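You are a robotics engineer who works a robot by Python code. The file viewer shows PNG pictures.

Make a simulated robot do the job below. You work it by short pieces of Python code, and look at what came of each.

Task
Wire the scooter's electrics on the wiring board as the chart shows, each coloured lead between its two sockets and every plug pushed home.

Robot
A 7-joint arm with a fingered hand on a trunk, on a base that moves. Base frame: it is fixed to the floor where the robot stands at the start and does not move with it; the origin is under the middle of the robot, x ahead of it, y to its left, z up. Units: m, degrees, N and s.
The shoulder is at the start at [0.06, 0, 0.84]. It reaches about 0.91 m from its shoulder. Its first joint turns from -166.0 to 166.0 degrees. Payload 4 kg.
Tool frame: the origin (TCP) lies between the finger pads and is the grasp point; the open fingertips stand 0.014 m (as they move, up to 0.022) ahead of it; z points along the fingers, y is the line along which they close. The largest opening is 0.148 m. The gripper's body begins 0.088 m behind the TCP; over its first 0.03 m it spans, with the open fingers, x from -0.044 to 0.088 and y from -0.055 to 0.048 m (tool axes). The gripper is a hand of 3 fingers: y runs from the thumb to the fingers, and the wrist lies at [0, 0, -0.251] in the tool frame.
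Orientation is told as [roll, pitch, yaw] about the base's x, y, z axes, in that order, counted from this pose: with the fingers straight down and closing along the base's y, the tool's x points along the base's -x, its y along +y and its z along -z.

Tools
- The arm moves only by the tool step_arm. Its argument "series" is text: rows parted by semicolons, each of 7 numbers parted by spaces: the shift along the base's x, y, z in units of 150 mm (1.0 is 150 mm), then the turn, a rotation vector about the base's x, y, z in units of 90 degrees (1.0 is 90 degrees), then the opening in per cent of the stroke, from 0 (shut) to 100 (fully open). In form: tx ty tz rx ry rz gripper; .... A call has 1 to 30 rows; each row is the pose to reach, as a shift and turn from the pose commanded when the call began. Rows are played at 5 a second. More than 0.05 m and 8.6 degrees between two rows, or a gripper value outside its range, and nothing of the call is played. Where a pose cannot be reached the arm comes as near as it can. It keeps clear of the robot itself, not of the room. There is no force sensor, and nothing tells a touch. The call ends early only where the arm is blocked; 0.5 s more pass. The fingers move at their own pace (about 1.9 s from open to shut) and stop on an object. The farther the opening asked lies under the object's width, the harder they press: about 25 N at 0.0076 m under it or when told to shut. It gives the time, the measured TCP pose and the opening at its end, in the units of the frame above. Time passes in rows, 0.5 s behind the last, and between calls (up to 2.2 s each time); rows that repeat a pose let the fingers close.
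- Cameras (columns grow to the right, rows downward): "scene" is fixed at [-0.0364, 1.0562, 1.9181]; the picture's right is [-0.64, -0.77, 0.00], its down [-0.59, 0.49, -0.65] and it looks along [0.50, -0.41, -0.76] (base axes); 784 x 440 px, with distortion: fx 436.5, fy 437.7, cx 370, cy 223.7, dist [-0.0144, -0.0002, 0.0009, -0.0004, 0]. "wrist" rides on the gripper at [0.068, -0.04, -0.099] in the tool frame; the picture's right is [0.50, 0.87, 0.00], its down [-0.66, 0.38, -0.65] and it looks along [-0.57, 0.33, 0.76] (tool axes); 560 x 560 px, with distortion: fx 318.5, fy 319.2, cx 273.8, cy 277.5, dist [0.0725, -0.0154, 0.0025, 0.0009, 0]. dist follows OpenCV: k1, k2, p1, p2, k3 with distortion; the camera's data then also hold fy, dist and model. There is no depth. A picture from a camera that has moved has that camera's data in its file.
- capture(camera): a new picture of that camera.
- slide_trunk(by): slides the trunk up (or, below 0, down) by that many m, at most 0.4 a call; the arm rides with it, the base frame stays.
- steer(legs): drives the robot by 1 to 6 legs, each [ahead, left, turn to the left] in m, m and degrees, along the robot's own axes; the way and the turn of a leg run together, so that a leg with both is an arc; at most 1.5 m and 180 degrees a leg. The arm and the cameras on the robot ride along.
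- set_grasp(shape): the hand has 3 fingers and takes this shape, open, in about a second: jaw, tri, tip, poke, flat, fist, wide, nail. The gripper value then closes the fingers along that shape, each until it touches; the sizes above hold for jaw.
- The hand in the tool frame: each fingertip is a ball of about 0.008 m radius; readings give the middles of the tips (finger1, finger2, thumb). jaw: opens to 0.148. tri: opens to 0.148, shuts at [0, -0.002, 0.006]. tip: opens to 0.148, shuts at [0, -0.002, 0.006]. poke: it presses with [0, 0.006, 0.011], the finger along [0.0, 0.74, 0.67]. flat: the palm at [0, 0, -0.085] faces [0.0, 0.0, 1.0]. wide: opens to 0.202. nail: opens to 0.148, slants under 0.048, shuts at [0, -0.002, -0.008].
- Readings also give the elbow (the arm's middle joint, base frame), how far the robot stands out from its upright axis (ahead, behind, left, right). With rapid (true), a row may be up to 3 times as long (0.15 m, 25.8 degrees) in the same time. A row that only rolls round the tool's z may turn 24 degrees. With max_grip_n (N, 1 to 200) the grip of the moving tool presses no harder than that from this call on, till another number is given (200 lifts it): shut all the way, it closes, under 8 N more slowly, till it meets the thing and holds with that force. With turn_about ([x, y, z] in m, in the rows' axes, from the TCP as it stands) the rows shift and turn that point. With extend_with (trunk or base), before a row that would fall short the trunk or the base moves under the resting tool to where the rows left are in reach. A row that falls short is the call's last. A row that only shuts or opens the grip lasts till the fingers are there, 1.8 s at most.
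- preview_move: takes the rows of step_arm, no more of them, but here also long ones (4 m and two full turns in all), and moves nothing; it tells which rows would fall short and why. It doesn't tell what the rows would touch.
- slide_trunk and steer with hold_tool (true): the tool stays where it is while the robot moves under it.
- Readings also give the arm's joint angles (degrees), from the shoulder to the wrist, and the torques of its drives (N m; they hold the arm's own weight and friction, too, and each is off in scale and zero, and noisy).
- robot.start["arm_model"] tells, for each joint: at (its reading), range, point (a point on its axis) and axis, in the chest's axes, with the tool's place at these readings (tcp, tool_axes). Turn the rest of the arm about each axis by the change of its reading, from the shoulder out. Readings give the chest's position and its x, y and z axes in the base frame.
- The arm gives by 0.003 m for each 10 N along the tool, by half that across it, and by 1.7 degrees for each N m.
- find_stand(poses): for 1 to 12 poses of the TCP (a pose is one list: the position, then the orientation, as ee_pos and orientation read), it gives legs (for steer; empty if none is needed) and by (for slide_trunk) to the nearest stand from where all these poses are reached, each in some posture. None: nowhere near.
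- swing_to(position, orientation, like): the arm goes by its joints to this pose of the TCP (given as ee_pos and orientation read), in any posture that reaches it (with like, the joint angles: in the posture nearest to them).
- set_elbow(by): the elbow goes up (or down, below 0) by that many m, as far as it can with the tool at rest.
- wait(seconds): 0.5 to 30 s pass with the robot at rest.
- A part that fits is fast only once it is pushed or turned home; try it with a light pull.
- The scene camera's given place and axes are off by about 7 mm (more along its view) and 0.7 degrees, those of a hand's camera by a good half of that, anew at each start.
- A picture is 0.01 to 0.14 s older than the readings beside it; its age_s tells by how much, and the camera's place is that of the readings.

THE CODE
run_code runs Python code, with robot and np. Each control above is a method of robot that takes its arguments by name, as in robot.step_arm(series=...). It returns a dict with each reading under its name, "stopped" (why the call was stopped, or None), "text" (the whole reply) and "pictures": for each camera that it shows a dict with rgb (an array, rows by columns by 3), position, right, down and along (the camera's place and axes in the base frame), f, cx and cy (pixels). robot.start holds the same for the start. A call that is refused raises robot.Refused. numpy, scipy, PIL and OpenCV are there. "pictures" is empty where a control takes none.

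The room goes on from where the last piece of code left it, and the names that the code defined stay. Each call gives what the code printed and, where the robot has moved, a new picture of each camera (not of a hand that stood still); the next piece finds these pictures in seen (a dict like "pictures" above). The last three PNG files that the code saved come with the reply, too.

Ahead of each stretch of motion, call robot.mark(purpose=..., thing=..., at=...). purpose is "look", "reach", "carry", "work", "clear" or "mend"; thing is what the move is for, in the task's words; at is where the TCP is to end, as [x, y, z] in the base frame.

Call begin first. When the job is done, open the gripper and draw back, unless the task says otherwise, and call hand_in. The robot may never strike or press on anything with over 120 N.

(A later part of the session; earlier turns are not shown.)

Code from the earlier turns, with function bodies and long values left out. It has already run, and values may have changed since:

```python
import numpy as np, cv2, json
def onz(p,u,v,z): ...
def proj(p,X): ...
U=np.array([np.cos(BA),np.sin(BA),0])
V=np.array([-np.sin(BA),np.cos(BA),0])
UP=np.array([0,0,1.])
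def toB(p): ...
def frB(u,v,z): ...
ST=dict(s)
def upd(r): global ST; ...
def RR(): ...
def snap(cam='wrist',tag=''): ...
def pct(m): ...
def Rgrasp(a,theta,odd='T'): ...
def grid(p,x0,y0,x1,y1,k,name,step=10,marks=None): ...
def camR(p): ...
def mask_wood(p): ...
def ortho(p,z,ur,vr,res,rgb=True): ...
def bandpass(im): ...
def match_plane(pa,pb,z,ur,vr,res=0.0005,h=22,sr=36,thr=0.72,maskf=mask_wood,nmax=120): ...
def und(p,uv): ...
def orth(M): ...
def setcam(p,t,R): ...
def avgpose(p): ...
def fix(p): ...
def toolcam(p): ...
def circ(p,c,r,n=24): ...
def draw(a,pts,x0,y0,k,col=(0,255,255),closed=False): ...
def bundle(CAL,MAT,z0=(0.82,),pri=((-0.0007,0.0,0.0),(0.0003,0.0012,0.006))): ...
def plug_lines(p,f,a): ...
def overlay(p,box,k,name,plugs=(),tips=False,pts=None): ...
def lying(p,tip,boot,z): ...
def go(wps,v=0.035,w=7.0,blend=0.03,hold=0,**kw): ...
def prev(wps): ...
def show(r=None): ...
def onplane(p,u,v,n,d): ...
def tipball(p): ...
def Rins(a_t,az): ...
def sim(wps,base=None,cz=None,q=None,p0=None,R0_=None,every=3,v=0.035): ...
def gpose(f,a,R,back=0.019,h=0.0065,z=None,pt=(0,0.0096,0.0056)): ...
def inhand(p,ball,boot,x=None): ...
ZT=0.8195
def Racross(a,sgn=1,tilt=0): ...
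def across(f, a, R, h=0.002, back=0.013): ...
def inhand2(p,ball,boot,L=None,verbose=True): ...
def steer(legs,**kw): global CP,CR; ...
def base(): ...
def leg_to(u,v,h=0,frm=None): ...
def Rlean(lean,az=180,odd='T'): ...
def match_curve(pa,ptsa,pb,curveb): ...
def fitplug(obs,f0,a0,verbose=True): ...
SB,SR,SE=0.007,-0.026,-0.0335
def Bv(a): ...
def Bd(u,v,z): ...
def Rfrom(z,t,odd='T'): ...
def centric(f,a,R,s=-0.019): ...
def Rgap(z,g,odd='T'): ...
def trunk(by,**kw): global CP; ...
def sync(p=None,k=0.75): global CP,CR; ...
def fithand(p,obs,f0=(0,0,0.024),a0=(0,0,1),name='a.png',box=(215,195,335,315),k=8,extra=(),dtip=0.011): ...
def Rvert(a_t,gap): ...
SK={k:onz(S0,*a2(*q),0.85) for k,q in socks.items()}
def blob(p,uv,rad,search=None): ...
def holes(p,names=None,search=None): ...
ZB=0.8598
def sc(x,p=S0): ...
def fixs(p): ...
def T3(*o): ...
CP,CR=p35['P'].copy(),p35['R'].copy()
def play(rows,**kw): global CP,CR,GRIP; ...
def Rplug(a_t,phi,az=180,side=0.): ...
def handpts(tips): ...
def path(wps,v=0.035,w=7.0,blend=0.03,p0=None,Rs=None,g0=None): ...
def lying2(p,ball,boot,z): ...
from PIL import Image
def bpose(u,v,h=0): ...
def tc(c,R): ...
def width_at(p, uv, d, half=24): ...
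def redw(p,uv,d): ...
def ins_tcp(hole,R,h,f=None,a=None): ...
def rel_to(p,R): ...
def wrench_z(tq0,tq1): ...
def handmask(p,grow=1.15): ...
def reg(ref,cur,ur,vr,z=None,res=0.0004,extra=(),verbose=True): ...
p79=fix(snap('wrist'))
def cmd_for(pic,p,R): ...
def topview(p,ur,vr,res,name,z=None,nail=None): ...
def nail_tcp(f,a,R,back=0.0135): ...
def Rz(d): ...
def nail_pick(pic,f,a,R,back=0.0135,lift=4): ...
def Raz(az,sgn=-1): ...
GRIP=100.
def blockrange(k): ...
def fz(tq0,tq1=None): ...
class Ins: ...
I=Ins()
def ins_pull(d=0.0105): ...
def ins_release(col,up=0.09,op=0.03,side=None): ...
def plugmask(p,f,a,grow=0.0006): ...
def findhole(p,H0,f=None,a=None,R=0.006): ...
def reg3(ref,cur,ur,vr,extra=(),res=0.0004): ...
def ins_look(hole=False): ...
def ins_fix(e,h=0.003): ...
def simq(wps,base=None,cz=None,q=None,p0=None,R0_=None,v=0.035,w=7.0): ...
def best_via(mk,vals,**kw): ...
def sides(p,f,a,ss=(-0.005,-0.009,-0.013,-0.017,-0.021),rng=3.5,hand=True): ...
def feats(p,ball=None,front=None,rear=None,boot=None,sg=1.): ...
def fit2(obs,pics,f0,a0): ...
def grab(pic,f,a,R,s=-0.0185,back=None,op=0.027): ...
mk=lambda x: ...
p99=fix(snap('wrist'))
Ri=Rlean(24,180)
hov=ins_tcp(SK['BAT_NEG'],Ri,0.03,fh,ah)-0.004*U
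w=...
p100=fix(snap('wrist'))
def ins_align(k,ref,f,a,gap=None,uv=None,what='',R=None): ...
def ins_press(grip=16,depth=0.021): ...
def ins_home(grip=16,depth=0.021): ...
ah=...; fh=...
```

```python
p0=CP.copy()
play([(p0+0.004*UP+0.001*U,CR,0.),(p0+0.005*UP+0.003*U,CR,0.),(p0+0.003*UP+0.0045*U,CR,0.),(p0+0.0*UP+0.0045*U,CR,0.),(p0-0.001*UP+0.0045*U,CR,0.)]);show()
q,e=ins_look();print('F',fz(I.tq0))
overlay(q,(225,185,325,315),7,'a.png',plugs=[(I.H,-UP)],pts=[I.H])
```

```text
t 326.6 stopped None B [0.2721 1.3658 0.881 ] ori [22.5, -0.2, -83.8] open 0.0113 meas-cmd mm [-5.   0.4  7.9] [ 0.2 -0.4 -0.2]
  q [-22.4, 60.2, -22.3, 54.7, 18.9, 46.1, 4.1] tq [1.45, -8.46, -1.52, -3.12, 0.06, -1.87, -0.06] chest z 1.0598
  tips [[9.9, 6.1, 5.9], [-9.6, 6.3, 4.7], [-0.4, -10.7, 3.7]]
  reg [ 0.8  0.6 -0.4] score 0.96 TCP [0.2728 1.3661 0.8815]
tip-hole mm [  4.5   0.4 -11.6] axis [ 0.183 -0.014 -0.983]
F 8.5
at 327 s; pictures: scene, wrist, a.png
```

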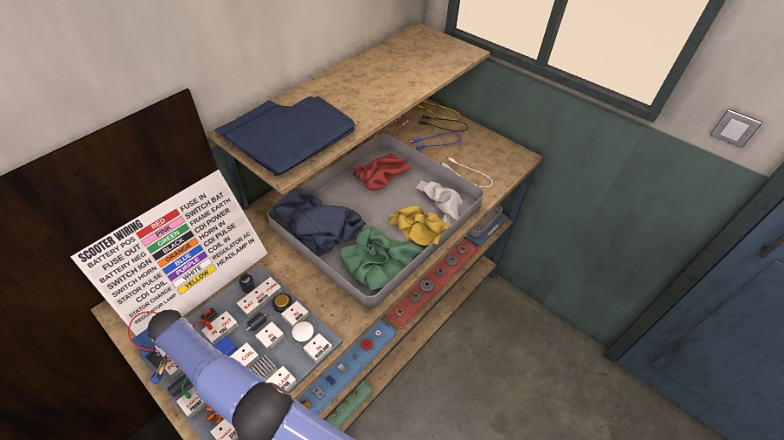

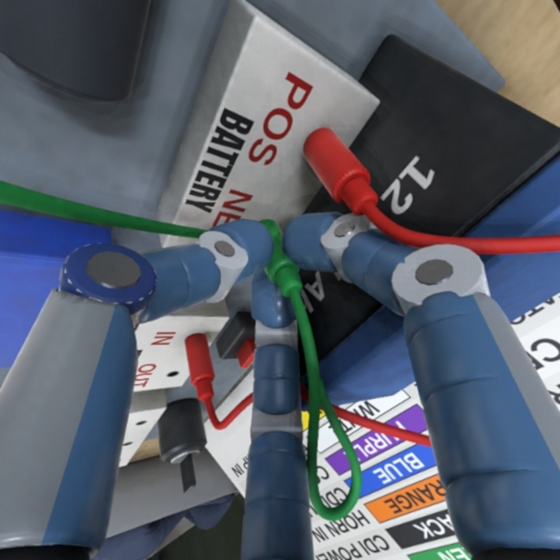

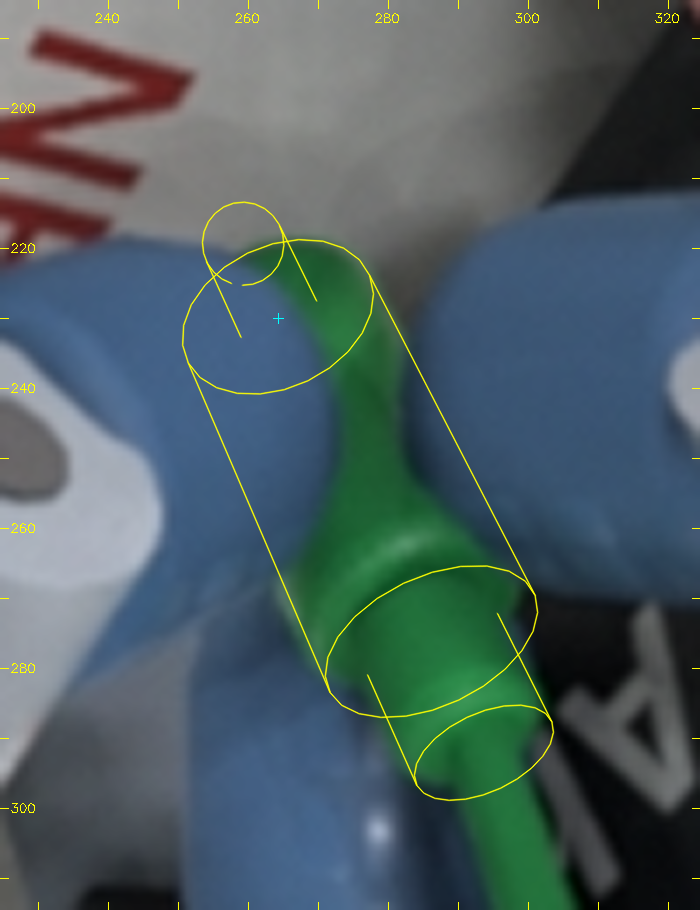

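```python
p0=CP.copy()
play([(p0-0.002*UP,CR,0.),(p0-0.004*UP,CR,0.)]);show()
q,e=ins_look();print('F',fz(I.tq0))
overlay(q,(225,185,325,315),7,'a.png',plugs=[(I.H,-UP)],pts=[I.H])
p1=CP.copy()
play([(p1+UP*d-U*x,CR,0.) for d,x in((0.005,0.0005),(0.010,0.001),(0.0145,0.002))]);show()
q,e=ins_look();print('F',fz(I.tq0))
overlay(q,(225,185,325,315),7,'c.png',plugs=[(I.H,-UP)],pts=[I.H])
```

```text
t 327.2 stopped None B [0.2716 1.3663 0.8811] ori [22.7, -0.1, -83.7] open 0.0117 meas-cmd mm [-5.6  0.9 12. ] [ 0.4 -0.6 -0.1]
  q [-22.4, 60.2, -22.2, 54.9, 18.9, 45.7, 3.9] tq [2.5, -4.25, -0.96, -0.99, 0.06, -1.59, -0.03] chest z 1.0611
  tips [[9.9, 6.1, 5.9], [-9.6, 6.3, 4.7], [-0.4, -10.7, 3.7]]
  reg [ 0.2  0.2 -0.8] score 0.96 TCP [0.2727 1.366  0.881 ]
tip-hole mm [  4.5   0.4 -12. ] axis [ 0.188 -0.012 -0.982]
F 14.4
t 328.1 stopped None B [0.272  1.3656 0.8815] ori [22.0, -0.1, -83.8] open 0.0113 meas-cmd mm [-3.1  0.5 -2.1] [ 0.3  0.1 -0.2]
  q [-22.4, 59.8, -22.2, 54.8, 18.7, 46.7, 4.1] tq [0.71, -15.12, -3.34, -8.77, 0.02, -2.25, -0.03] chest z 1.0595
  tips [[10.7, 4.7, 4.3], [-9.7, 5.2, 4.0], [-0.4, -10.7, 3.7]]
  reg [0.8 0.4 0.3] score 0.97 TCP [0.2729 1.3657 0.8818]
tip-hole mm [  4.3   0.  -11.3] axis [ 0.176 -0.013 -0.984]
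F -2.2
at 328 s; pictures: scene, wrist, a.png, c.png
```

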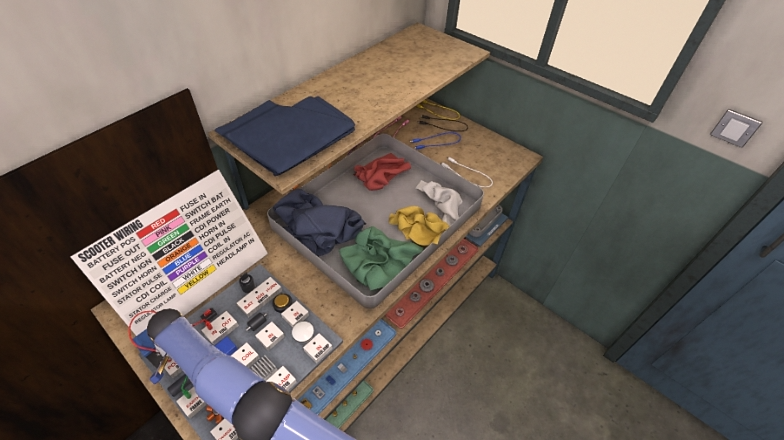

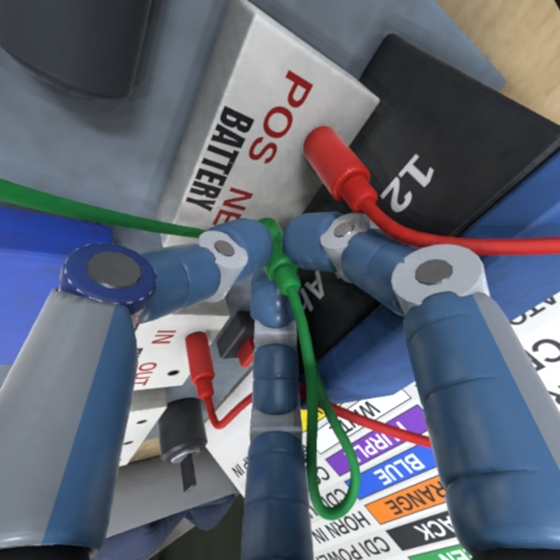

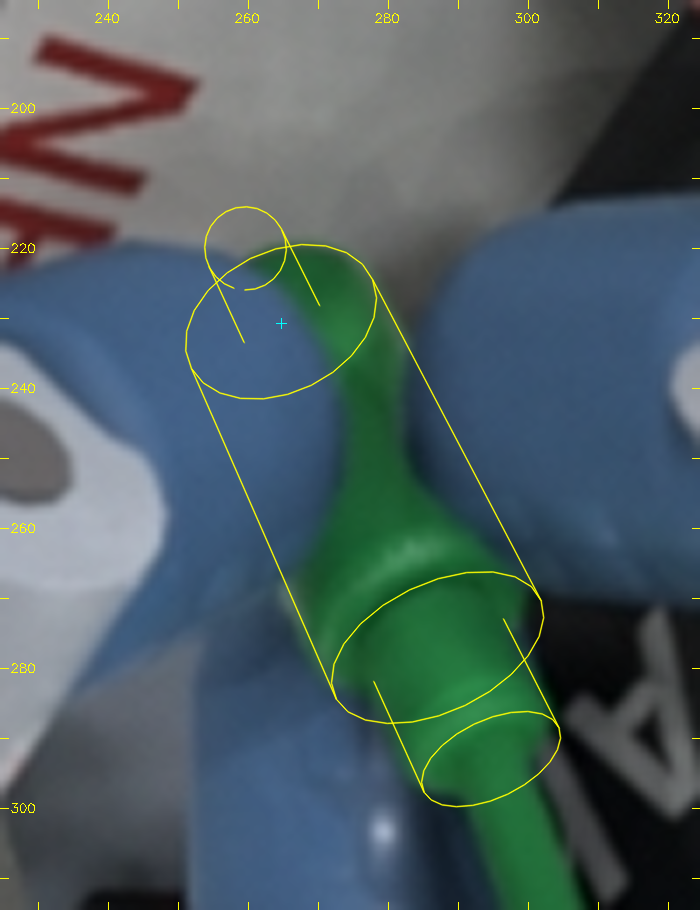

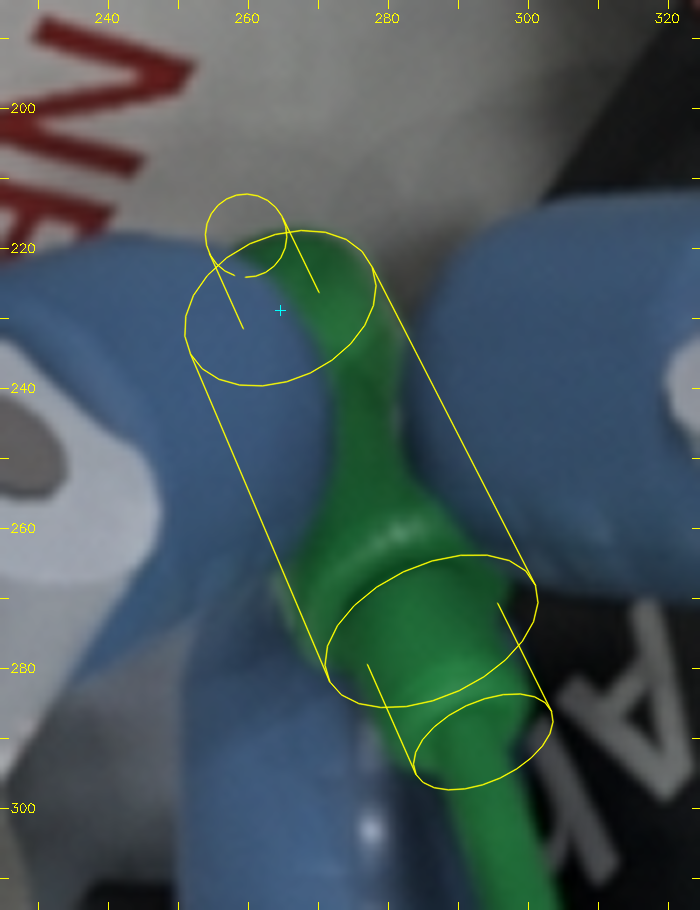

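```python
ins_release('green',up=0.10,op=0.027,side=-0.006*U)
p101=fix(snap('wrist'));s101=fixs(snap('scene'))
overlay(p101,(220,90,360,240),7,'a.png',plugs=[(I.H,-UP),(SK['BAT_POS'],-UP)])
```

```text
t 330.4 stopped None B [0.2305 1.3644 0.9745] ori [22.2, -0.2, -83.7] open 0.0278 meas-cmd mm [-0.8 -1.1 -0.5] [ 0.2 -0.1 -0.1]
  q [-26.2, 45.5, -23.9, 65.8, 15.8, 49.9, 4.3] tq [0.69, -13.05, -2.67, -7.23, 0.06, -0.47, -0.04] chest z 1.0598
  tips [[18.8, 12.0, 5.7], [-18.7, 10.9, 6.3], [0.4, -22.0, 5.8]]
at 330 s; pictures: scene, wrist, a.png
```

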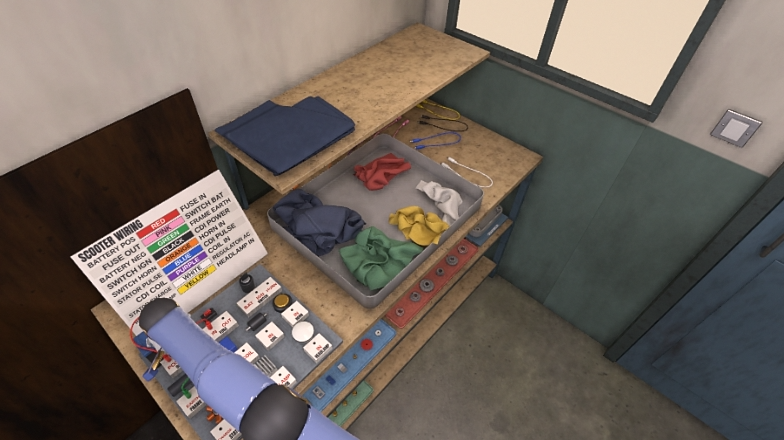

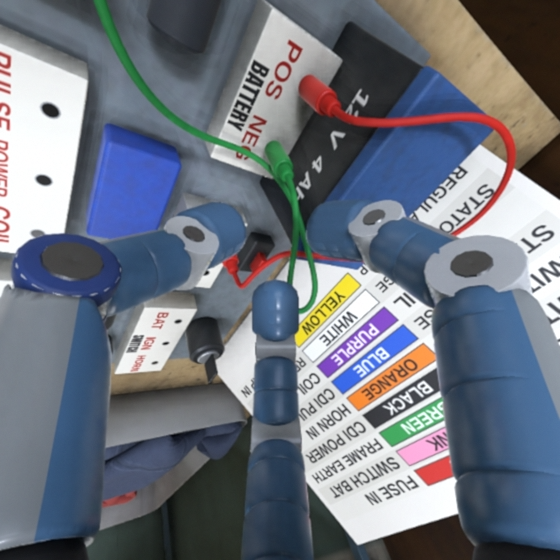

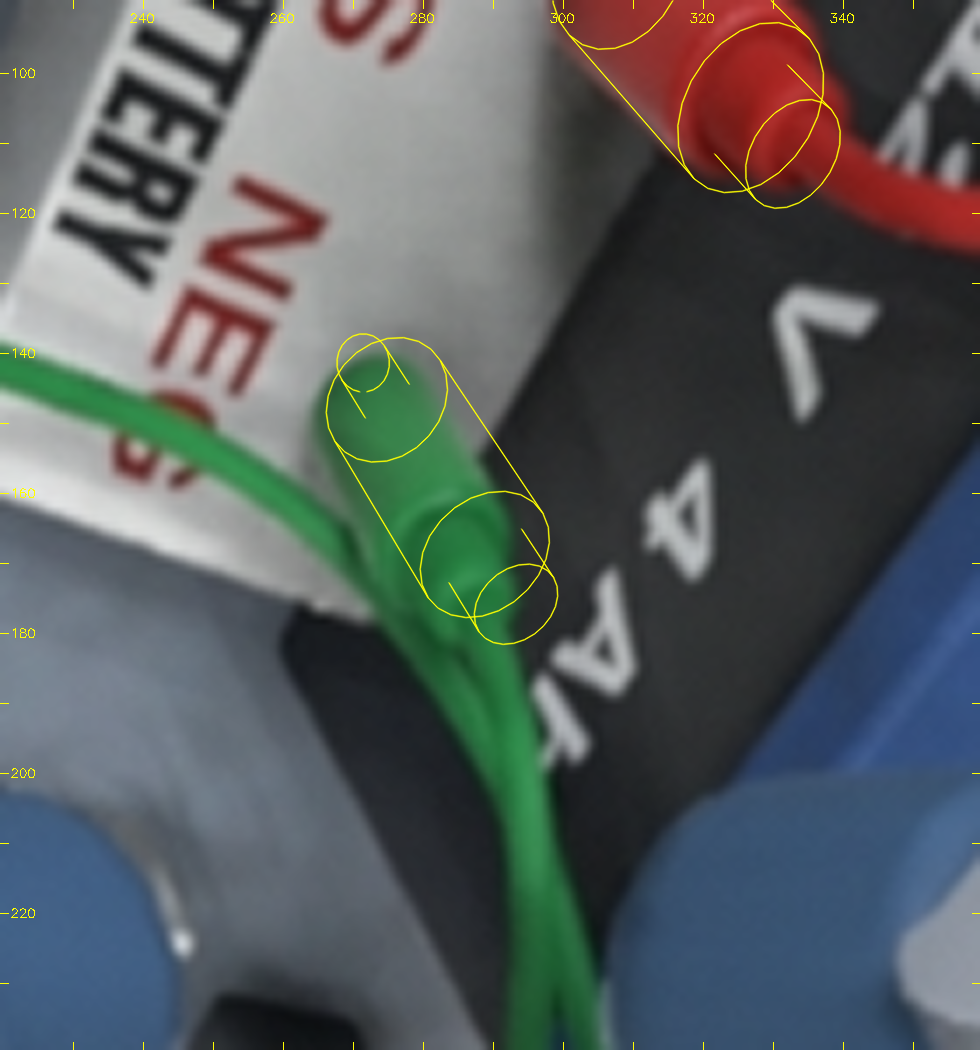

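```python
ex=[(275,152,16),(284,168,14),(310,92,22),(245,148,9),(230,143,9),(258,156,9),(300,98,22),(315,112,20)]
q=reg3(p100,p101,I.ur,I.vr,extra=ex)
overlay(q,(255,125,315,195),14,'a.png',plugs=[(I.H,-UP)])
Hp=onz(p100,*proj(p79,SK['BAT_POS'])[0],ZB)
a=ortho(q,ZB,(0.225,0.30),(1.335,1.43),0.00012)[0];b=ortho(p100,ZB,(0.225,0.30),(1.335,1.43),0.00012)[0]
Image.fromarray(np.hstack([a,(a*0.5+b*0.5).astype(np.uint8)])).save('b.png')
```

```text
reg [ 0.8  1.4 -0.7] score 0.95 TCP [0.2317 1.3654 0.9733]
at 330 s; pictures: a.png, b.png
```

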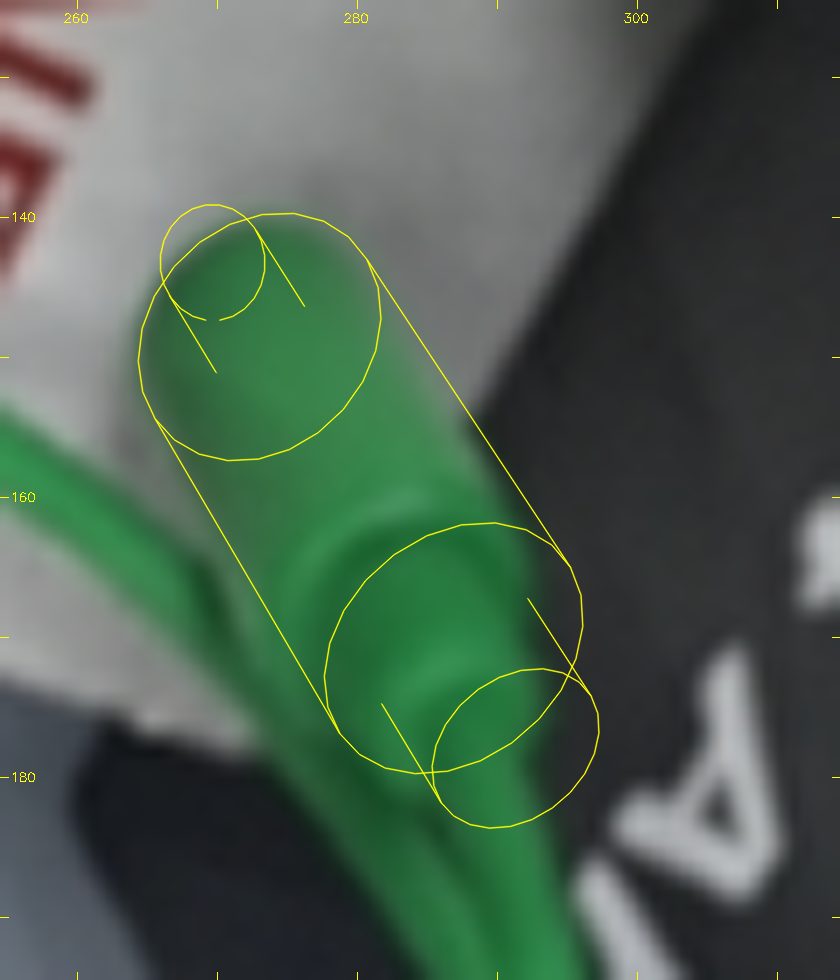

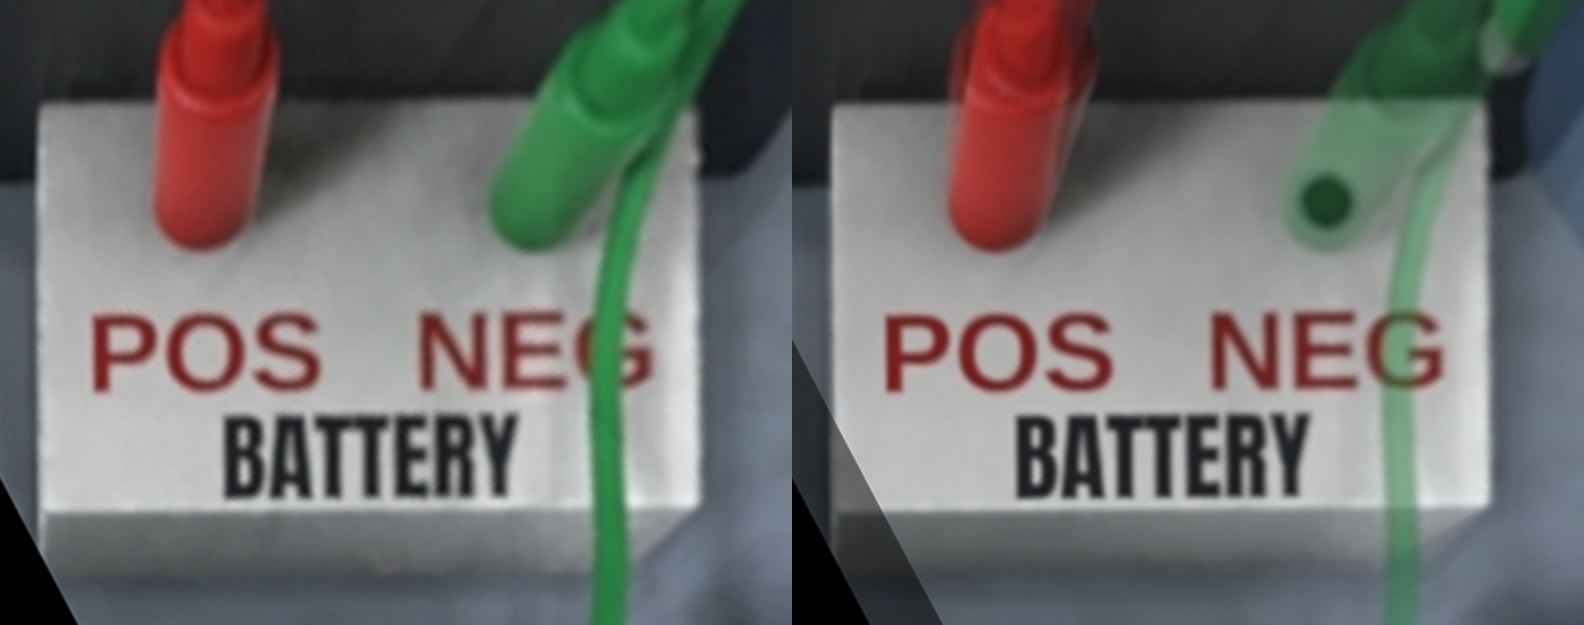

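```python
Rr=Rfrom(Bd(np.sin(np.radians(22)),0,-np.cos(np.radians(22))),V)
robot.mark(purpose='reach',thing='blue lead',at=list(map(float,frB(0.315,0.16,ZT+0.015))))
sync(p101);b0=base()
w=[(frB(0.14,1.33,1.01),None,None),(frB(b0[0]+0.60,b0[1]-0.19,0.97),Rr,0.)]
sim(w,every=4)
go(w,v=0.042,w=8)
steer([leg_to(-0.43,0.36,0)]);print(base());show()
p102=fix(snap('wrist'));s102=fixs(snap('scene'))
topview(p102,(0.0,0.62),(-0.02,0.45),0.0006,'a.png',z=ZT+0.002)
grid(s102,130,290,290,440,6,'b.png')
```

```text
0 [0.222 1.361 0.978] [-26.  44. -24.  68.  16.  49.   4.] e 0.0 elb [-0.19  1.34  1.28] wr [0.127 1.362 1.21 ]
4 [0.138 1.308 1.007] [-30.  26. -28.  93.  14.  42.   5.] e 0.0 elb [-0.26  1.31  1.35] wr [0.043 1.309 1.239]
8 [0.13  1.22  0.995] [-23.  26. -32.  97.  23.  40.  16.] e 0.0 elb [-0.26  1.29  1.35] wr [0.036 1.221 1.227]
12 [0.122 1.133 0.982] [-14.  28. -36.  97.  33.  42.  26.] e 0.0 elb [-0.24  1.26  1.34] wr [0.028 1.133 1.215]
16 [0.115 1.052 0.971] [ -5.  33. -39.  94.  42.  46.  37.] e 0.0 elb [-0.22  1.23  1.33] wr [0.021 1.052 1.203]
17 [0.114 1.045 0.97 ] [ -5.  33. -39.  94.  43.  46.  38.] e 0.0 elb [-0.22  1.23  1.33] wr [0.02  1.045 1.202]
[-0.4409  0.3643 -0.7   ]
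t 339.2 stopped None B [0.1553 0.1701 0.9683] ori [0.0, 22.2, -174.1] open 0.0 meas-cmd mm [-1.9  2.3 -2.2] [ 0.  -0.2  0.2]
  q [-6.2, 32.7, -40.0, 95.0, 43.7, 45.7, 36.6] tq [0.14, -10.21, -4.01, -6.31, 0.22, -0.44, 0.01] chest z 1.0603
  tips [[5.9, 3.1, 6.3], [-5.5, 3.2, 6.0], [0.2, -5.6, 5.2]]
at 339 s; pictures: scene, wrist, a.png, b.png
```

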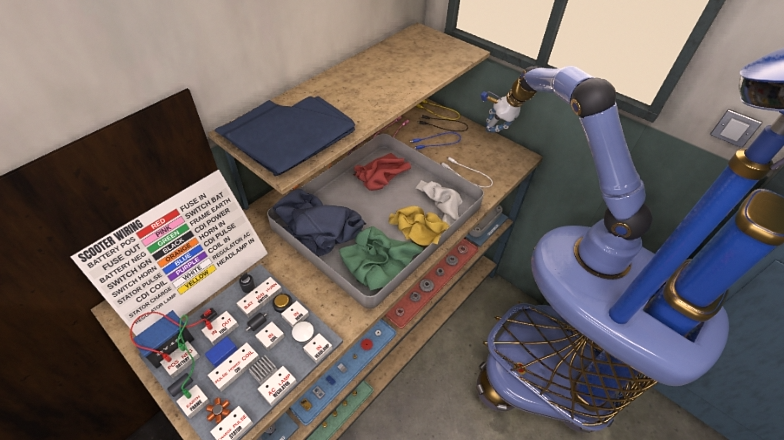

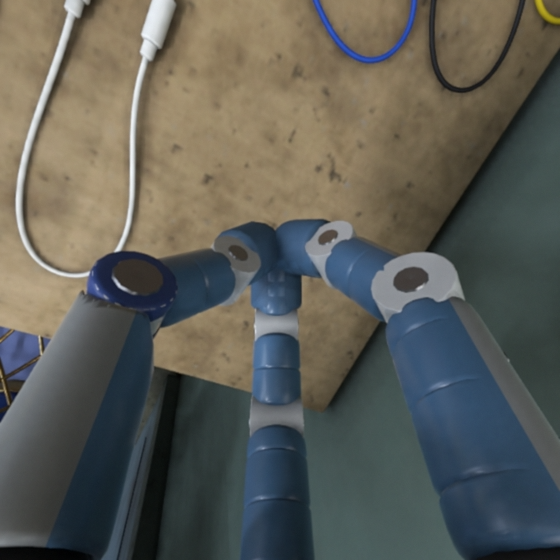

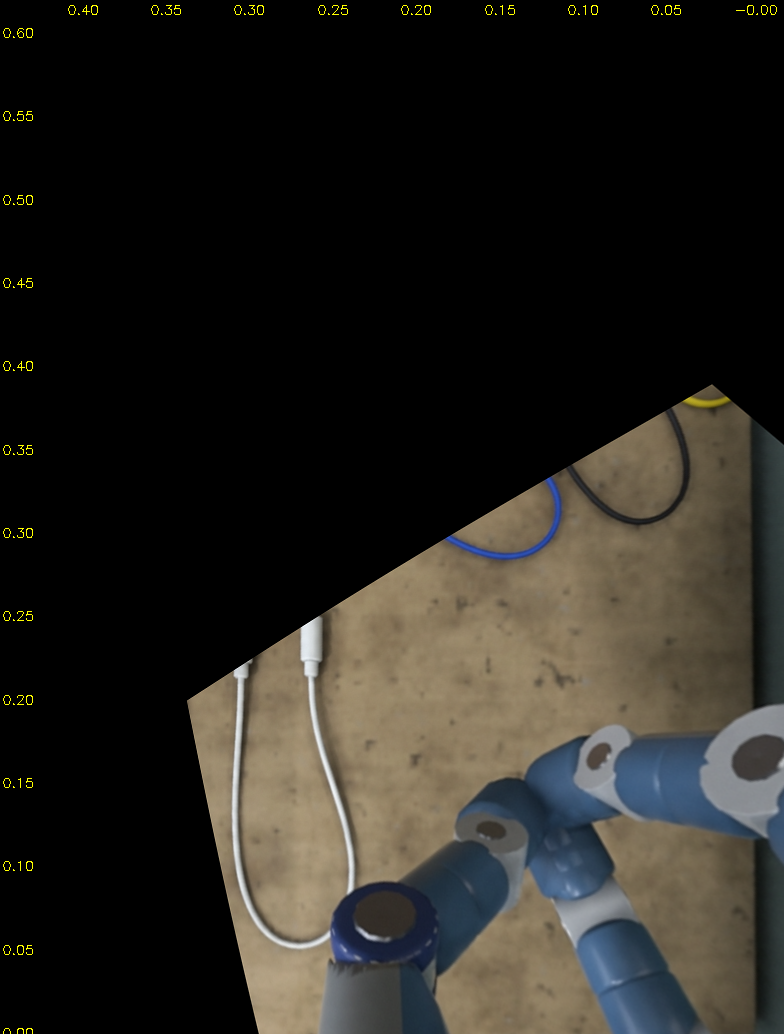

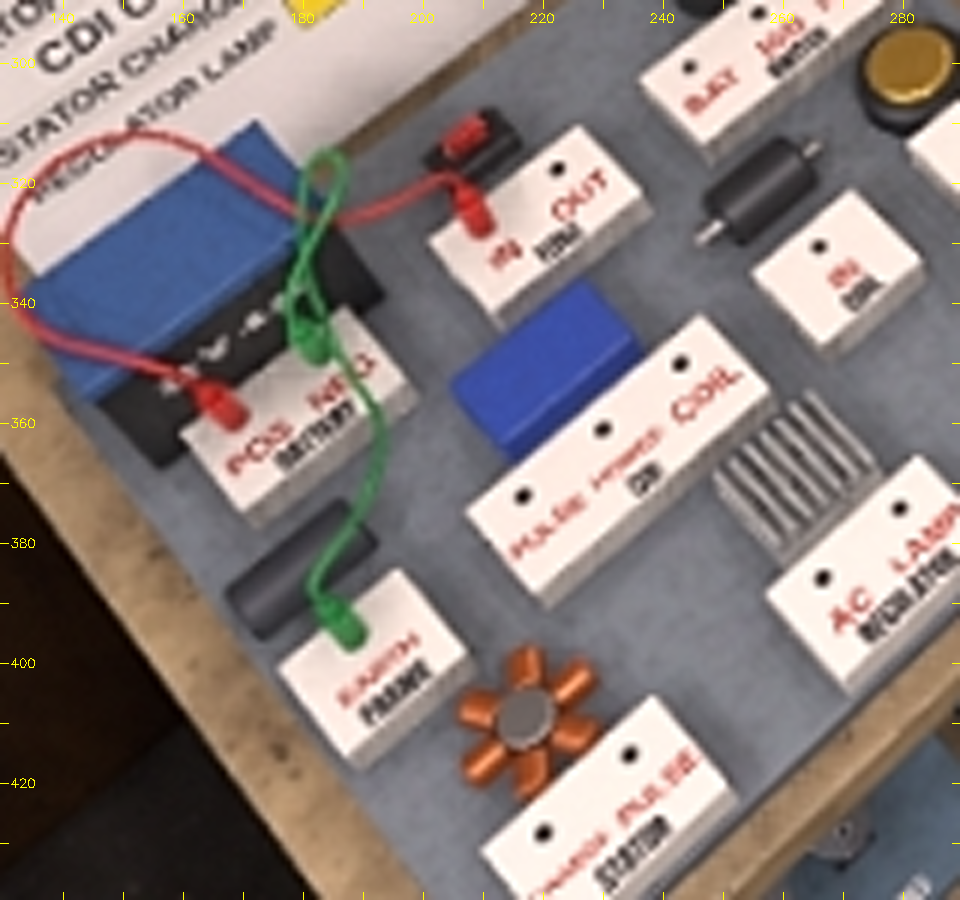

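```python
def probe(u,v,R,h=0.0003):
    t=np.array(ST['fingertips'])@R.T;i=t[:,2].argmin();c=t.mean(0)
    p=frB(u,v,0)-np.r_[c[:2],0];p[2]=ZT+0.008+h-t[i,2];return p
Rv=Rfrom(Bd(0.1,0,-1),V)
sync(p102)
A=probe(0.318,0.153,Rr);B_=probe(0.20,0.135,Rr);C=probe(0.06,0.115,Rv)
robot.mark(purpose='reach',thing='blue lead: inside its loop',at=list(map(float,A)))
go([(A+0.035*UP-0.01*U,Rr,None),(A+0.001*UP,Rr,None)],v=0.035,blend=0.02,hold=1);show()
p103=fix(snap('wrist'));print((p103['P']-A).round(4))
```

```text
t 341.4 stopped None B [0.316  0.1537 0.8363] ori [-0.1, 21.9, -173.7] open 0.0 meas-cmd mm [ 0.3  0.5 -0.1] [ 0.1  0.1 -0.1]
  q [6.4, 70.3, -33.4, 45.5, 47.4, 53.1, 51.7] tq [0.51, -14.97, -3.09, -5.62, 0.28, -0.45, 0.0] chest z 1.0603
  tips [[5.9, 3.1, 6.3], [-5.5, 3.2, 6.0], [0.2, -5.6, 5.2]]
[0.001  0.0002 0.0008]
at 341 s; pictures: scene, wrist
```

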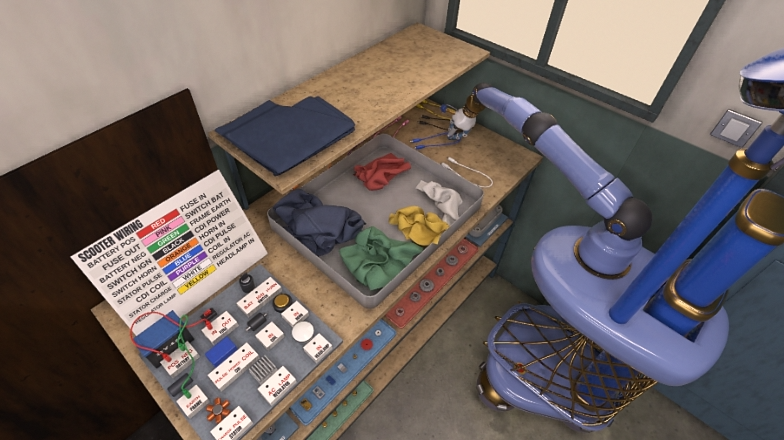

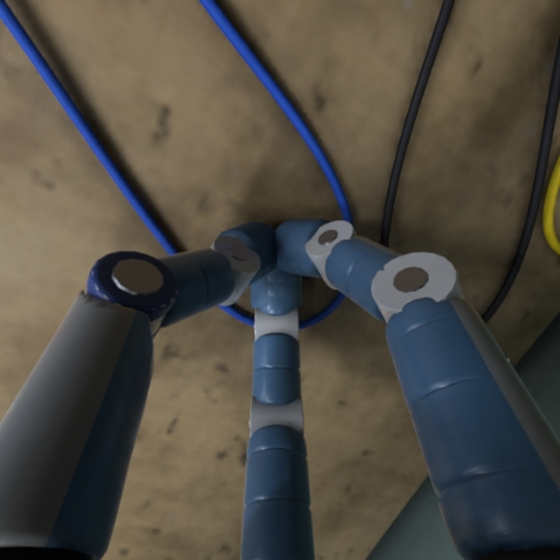

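```python
off=CP-p103['P']-0.0003*UP
B_=probe(0.20,0.143,Rr);C=probe(0.06,0.125,Rv)
robot.mark(purpose='work',thing='blue lead: rake it out from under the shelf',at=list(map(float,C)))
go([(A+off-0.01*U,Rr,None),(B_+off,Rr,None),(C+off,Rv,None)],v=0.022,blend=0.01);show()
p104=fix(snap('wrist'));s104=fixs(snap('scene'))
```

```text
t 344.6 stopped None B [0.0577 0.1244 0.8356] ori [-0.1, 6.0, -173.7] open 0.0 meas-cmd mm [-0.4 -0.7  1.4] [ 0.1 -0.3 -0.1]
  q [1.7, 44.1, -37.7, 101.1, 42.7, 44.3, 27.8] tq [0.4, -9.59, -4.59, -3.85, -0.12, -0.01, 0.0] chest z 1.0607
  tips [[5.9, 3.1, 6.3], [-4.4, 2.3, 6.6], [0.2, -5.6, 5.2]]
at 345 s; pictures: scene, wrist
```

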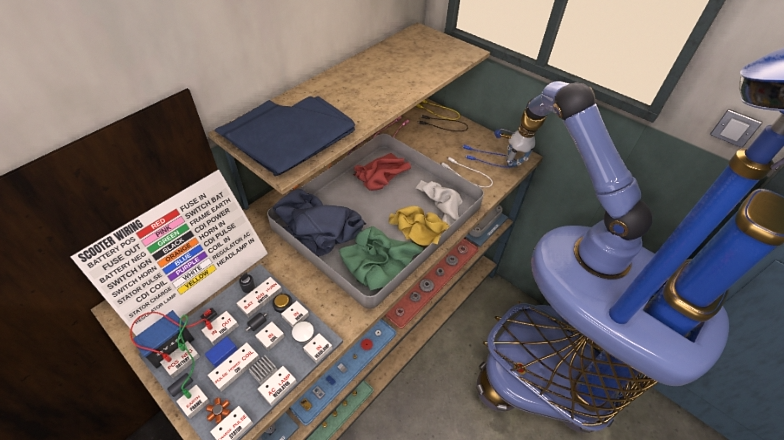

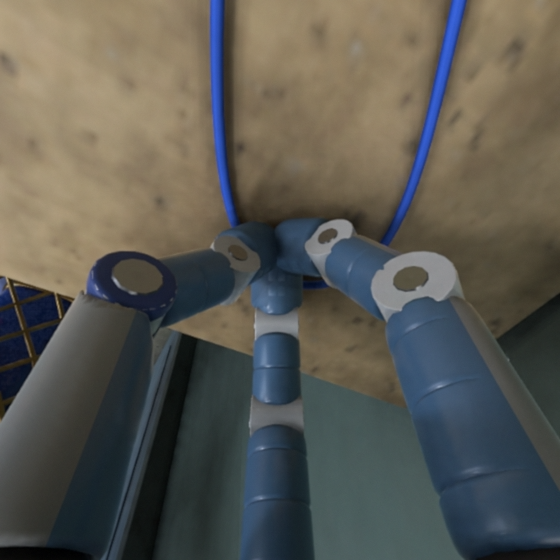

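```python
topview(s104,(-0.02,0.62),(-0.02,0.40),0.00065,'a.png',z=ZT+0.006)
grid(s104,440,125,520,185,12,'b.png',step=5)
```

```text
at 345 s; pictures: a.png, b.png
```

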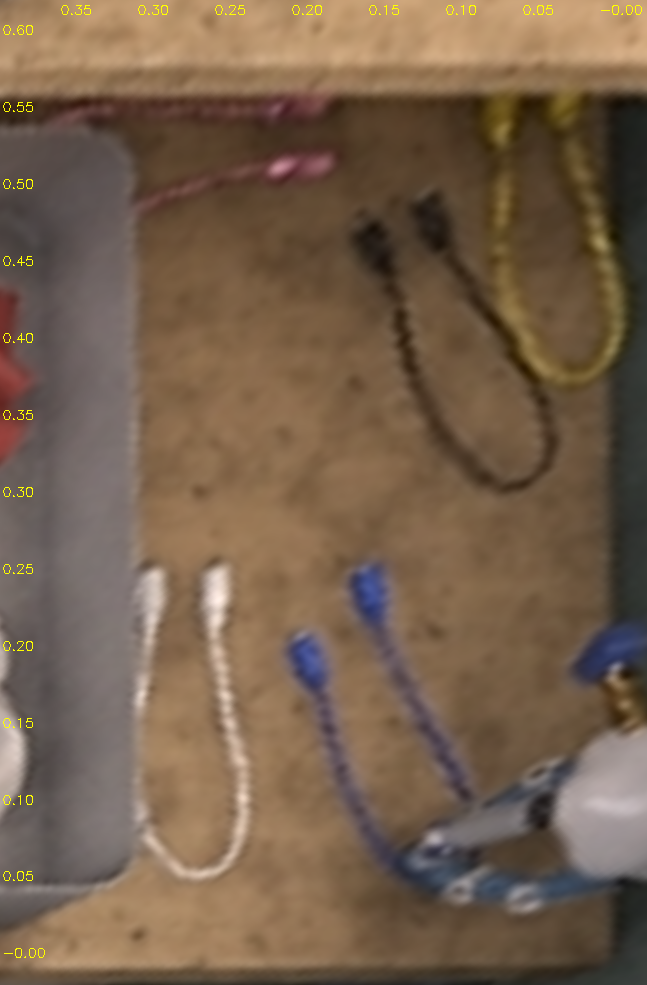

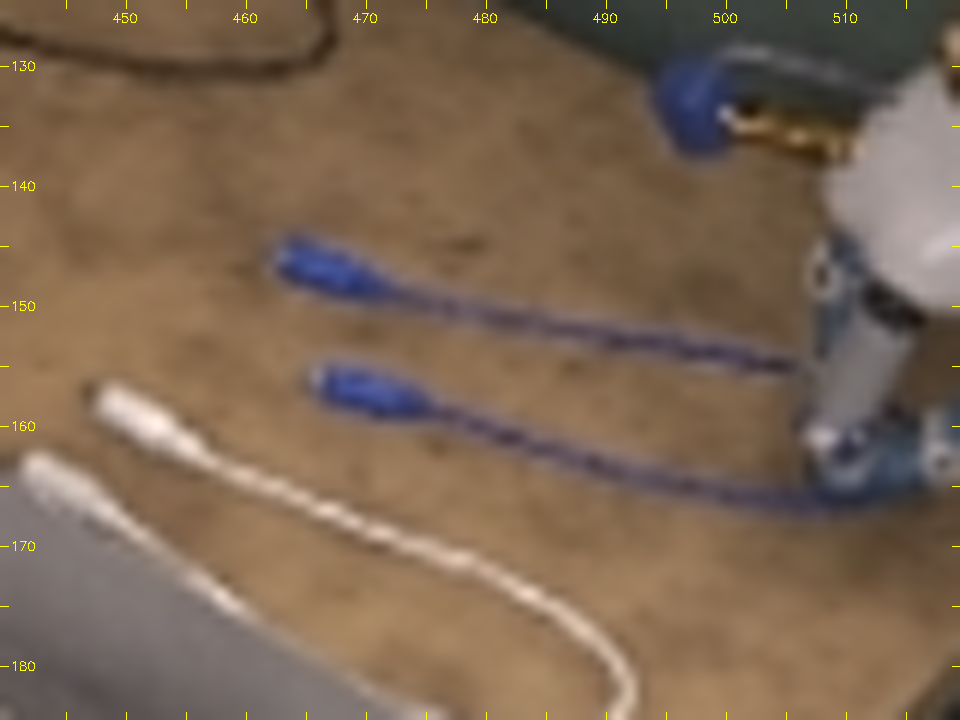

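```python
import inspect
s=fixs(snap('scene'));Image.fromarray(cv2.resize(s['rgb'],None,fx=2,fy=2,interpolation=cv2.INTER_CUBIC)).save('a.png')
topview(s,(-0.03,0.40),(0.0,0.5),0.0006,'b.png')
p=fix(snap('wrist'));Image.fromarray(p['rgb']).save('c.png')
show();print(base())
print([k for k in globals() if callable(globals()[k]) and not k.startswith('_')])
```

```text
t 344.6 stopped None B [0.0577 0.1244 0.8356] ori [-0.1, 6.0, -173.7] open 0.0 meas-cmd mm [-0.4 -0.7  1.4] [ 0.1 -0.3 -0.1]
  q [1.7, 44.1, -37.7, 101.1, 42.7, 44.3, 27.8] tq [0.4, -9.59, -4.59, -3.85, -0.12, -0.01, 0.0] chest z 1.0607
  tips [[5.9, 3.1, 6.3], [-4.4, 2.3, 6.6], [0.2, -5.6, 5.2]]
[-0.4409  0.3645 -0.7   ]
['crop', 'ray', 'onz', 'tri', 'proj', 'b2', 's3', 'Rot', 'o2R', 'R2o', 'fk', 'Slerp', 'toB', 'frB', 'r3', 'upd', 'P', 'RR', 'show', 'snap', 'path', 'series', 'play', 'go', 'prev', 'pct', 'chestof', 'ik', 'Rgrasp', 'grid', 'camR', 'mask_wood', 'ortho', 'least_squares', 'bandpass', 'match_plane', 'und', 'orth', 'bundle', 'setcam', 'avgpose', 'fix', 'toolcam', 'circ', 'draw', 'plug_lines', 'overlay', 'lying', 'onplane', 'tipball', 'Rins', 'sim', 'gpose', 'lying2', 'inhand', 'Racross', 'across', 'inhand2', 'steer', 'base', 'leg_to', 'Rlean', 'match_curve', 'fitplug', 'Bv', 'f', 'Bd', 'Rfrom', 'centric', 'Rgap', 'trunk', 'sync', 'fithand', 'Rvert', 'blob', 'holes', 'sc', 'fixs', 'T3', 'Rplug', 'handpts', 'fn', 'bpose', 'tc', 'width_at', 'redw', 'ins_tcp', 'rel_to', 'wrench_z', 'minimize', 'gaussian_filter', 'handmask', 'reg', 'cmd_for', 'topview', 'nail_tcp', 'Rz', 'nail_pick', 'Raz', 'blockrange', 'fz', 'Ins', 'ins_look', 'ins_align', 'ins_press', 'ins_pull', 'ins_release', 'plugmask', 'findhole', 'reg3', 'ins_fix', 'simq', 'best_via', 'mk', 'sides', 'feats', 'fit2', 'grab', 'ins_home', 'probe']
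at 345 s; pictures: a.png, b.png, c.png
```

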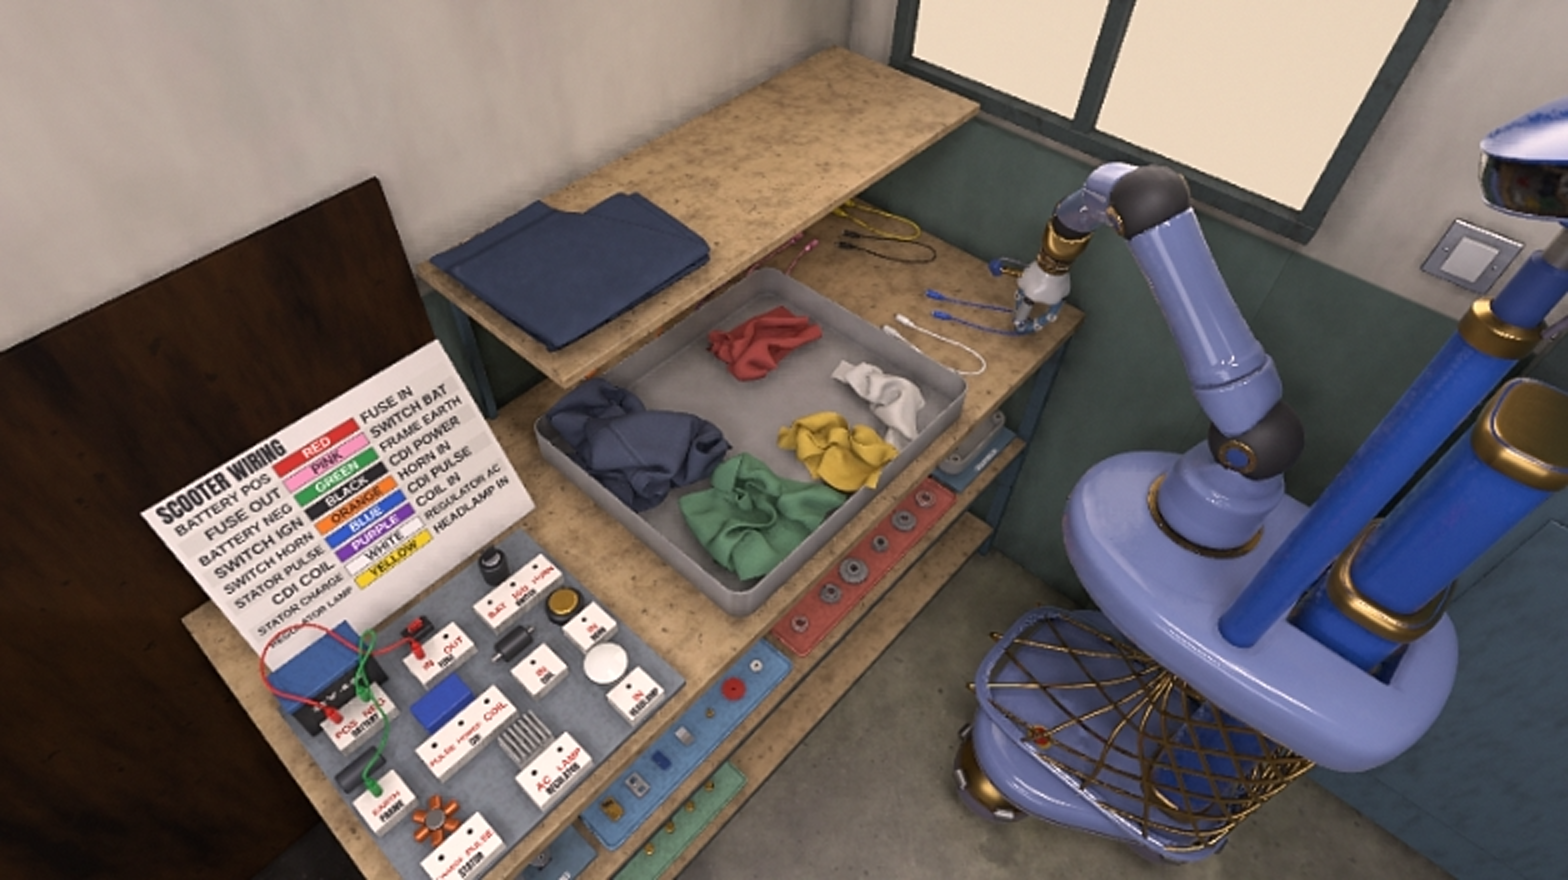

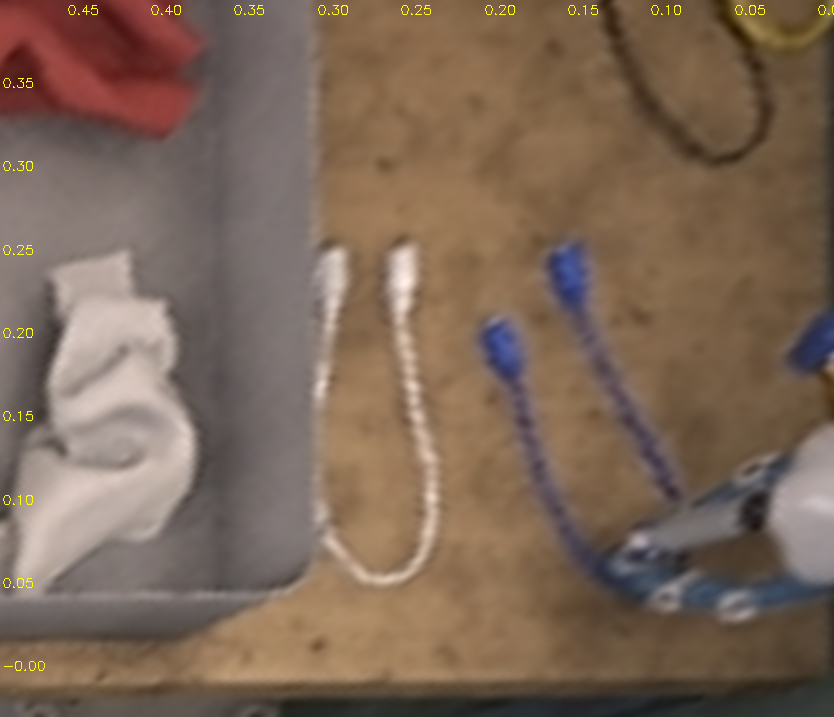

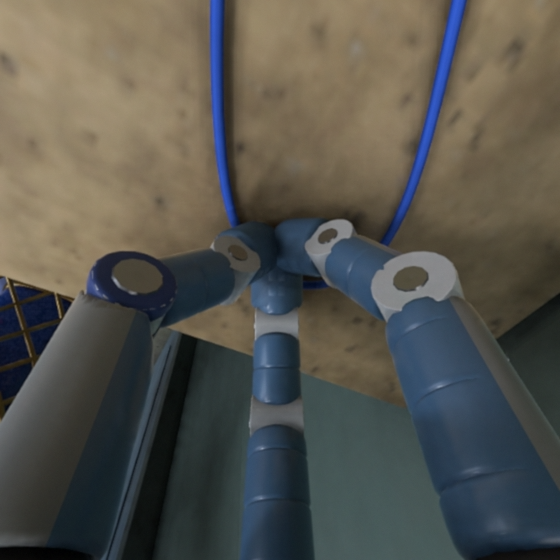

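```python
a0=Bd(np.cos(np.radians(17)),np.sin(np.radians(17)),0);c0=frB(0.193,0.199,ZT+0.006);f0=c0+0.013*a0
Rn=Raz(17,+1);c=nail_tcp(f0,a0,Rn)
topview(s,(0.05,0.35),(0.05,0.38),0.0005,'b.png',nail=[(c,Rn,0.032)])
robot.mark(purpose='reach',thing='blue lead plug',at=list(map(float,c)))
go([(CP+0.03*UP,None,None),(frB(0.175,0.19,0.892),Rn,None)],v=0.035)
upd(robot.set_grasp(shape='nail'));GRIP=100.
go([(c+0.03*UP,Rn,pct(0.032))],v=0.012,hold=2);show()
p105=fix(snap('wrist'));grid(p105,180,130,380,330,4,'a.png')
```

```text
t 349.5 stopped None B [0.1929 0.1953 0.8489] ori [-0.1, -0.1, -156.4] open 0.0433 meas-cmd mm [-1.2  1.1 -0.9] [0.1 0.1 0.2]
  q [-2.1, 59.2, -35.1, 64.7, 32.8, 65.5, 39.4] tq [0.33, -14.13, -4.55, -5.81, 0.06, 0.02, -0.02] chest z 1.0608
  tips [[22.3, 12.1, -8.0], [-22.3, 12.4, -7.8], [0.1, -27.2, -7.9]]
at 350 s; pictures: scene, wrist, b.png, a.png
```

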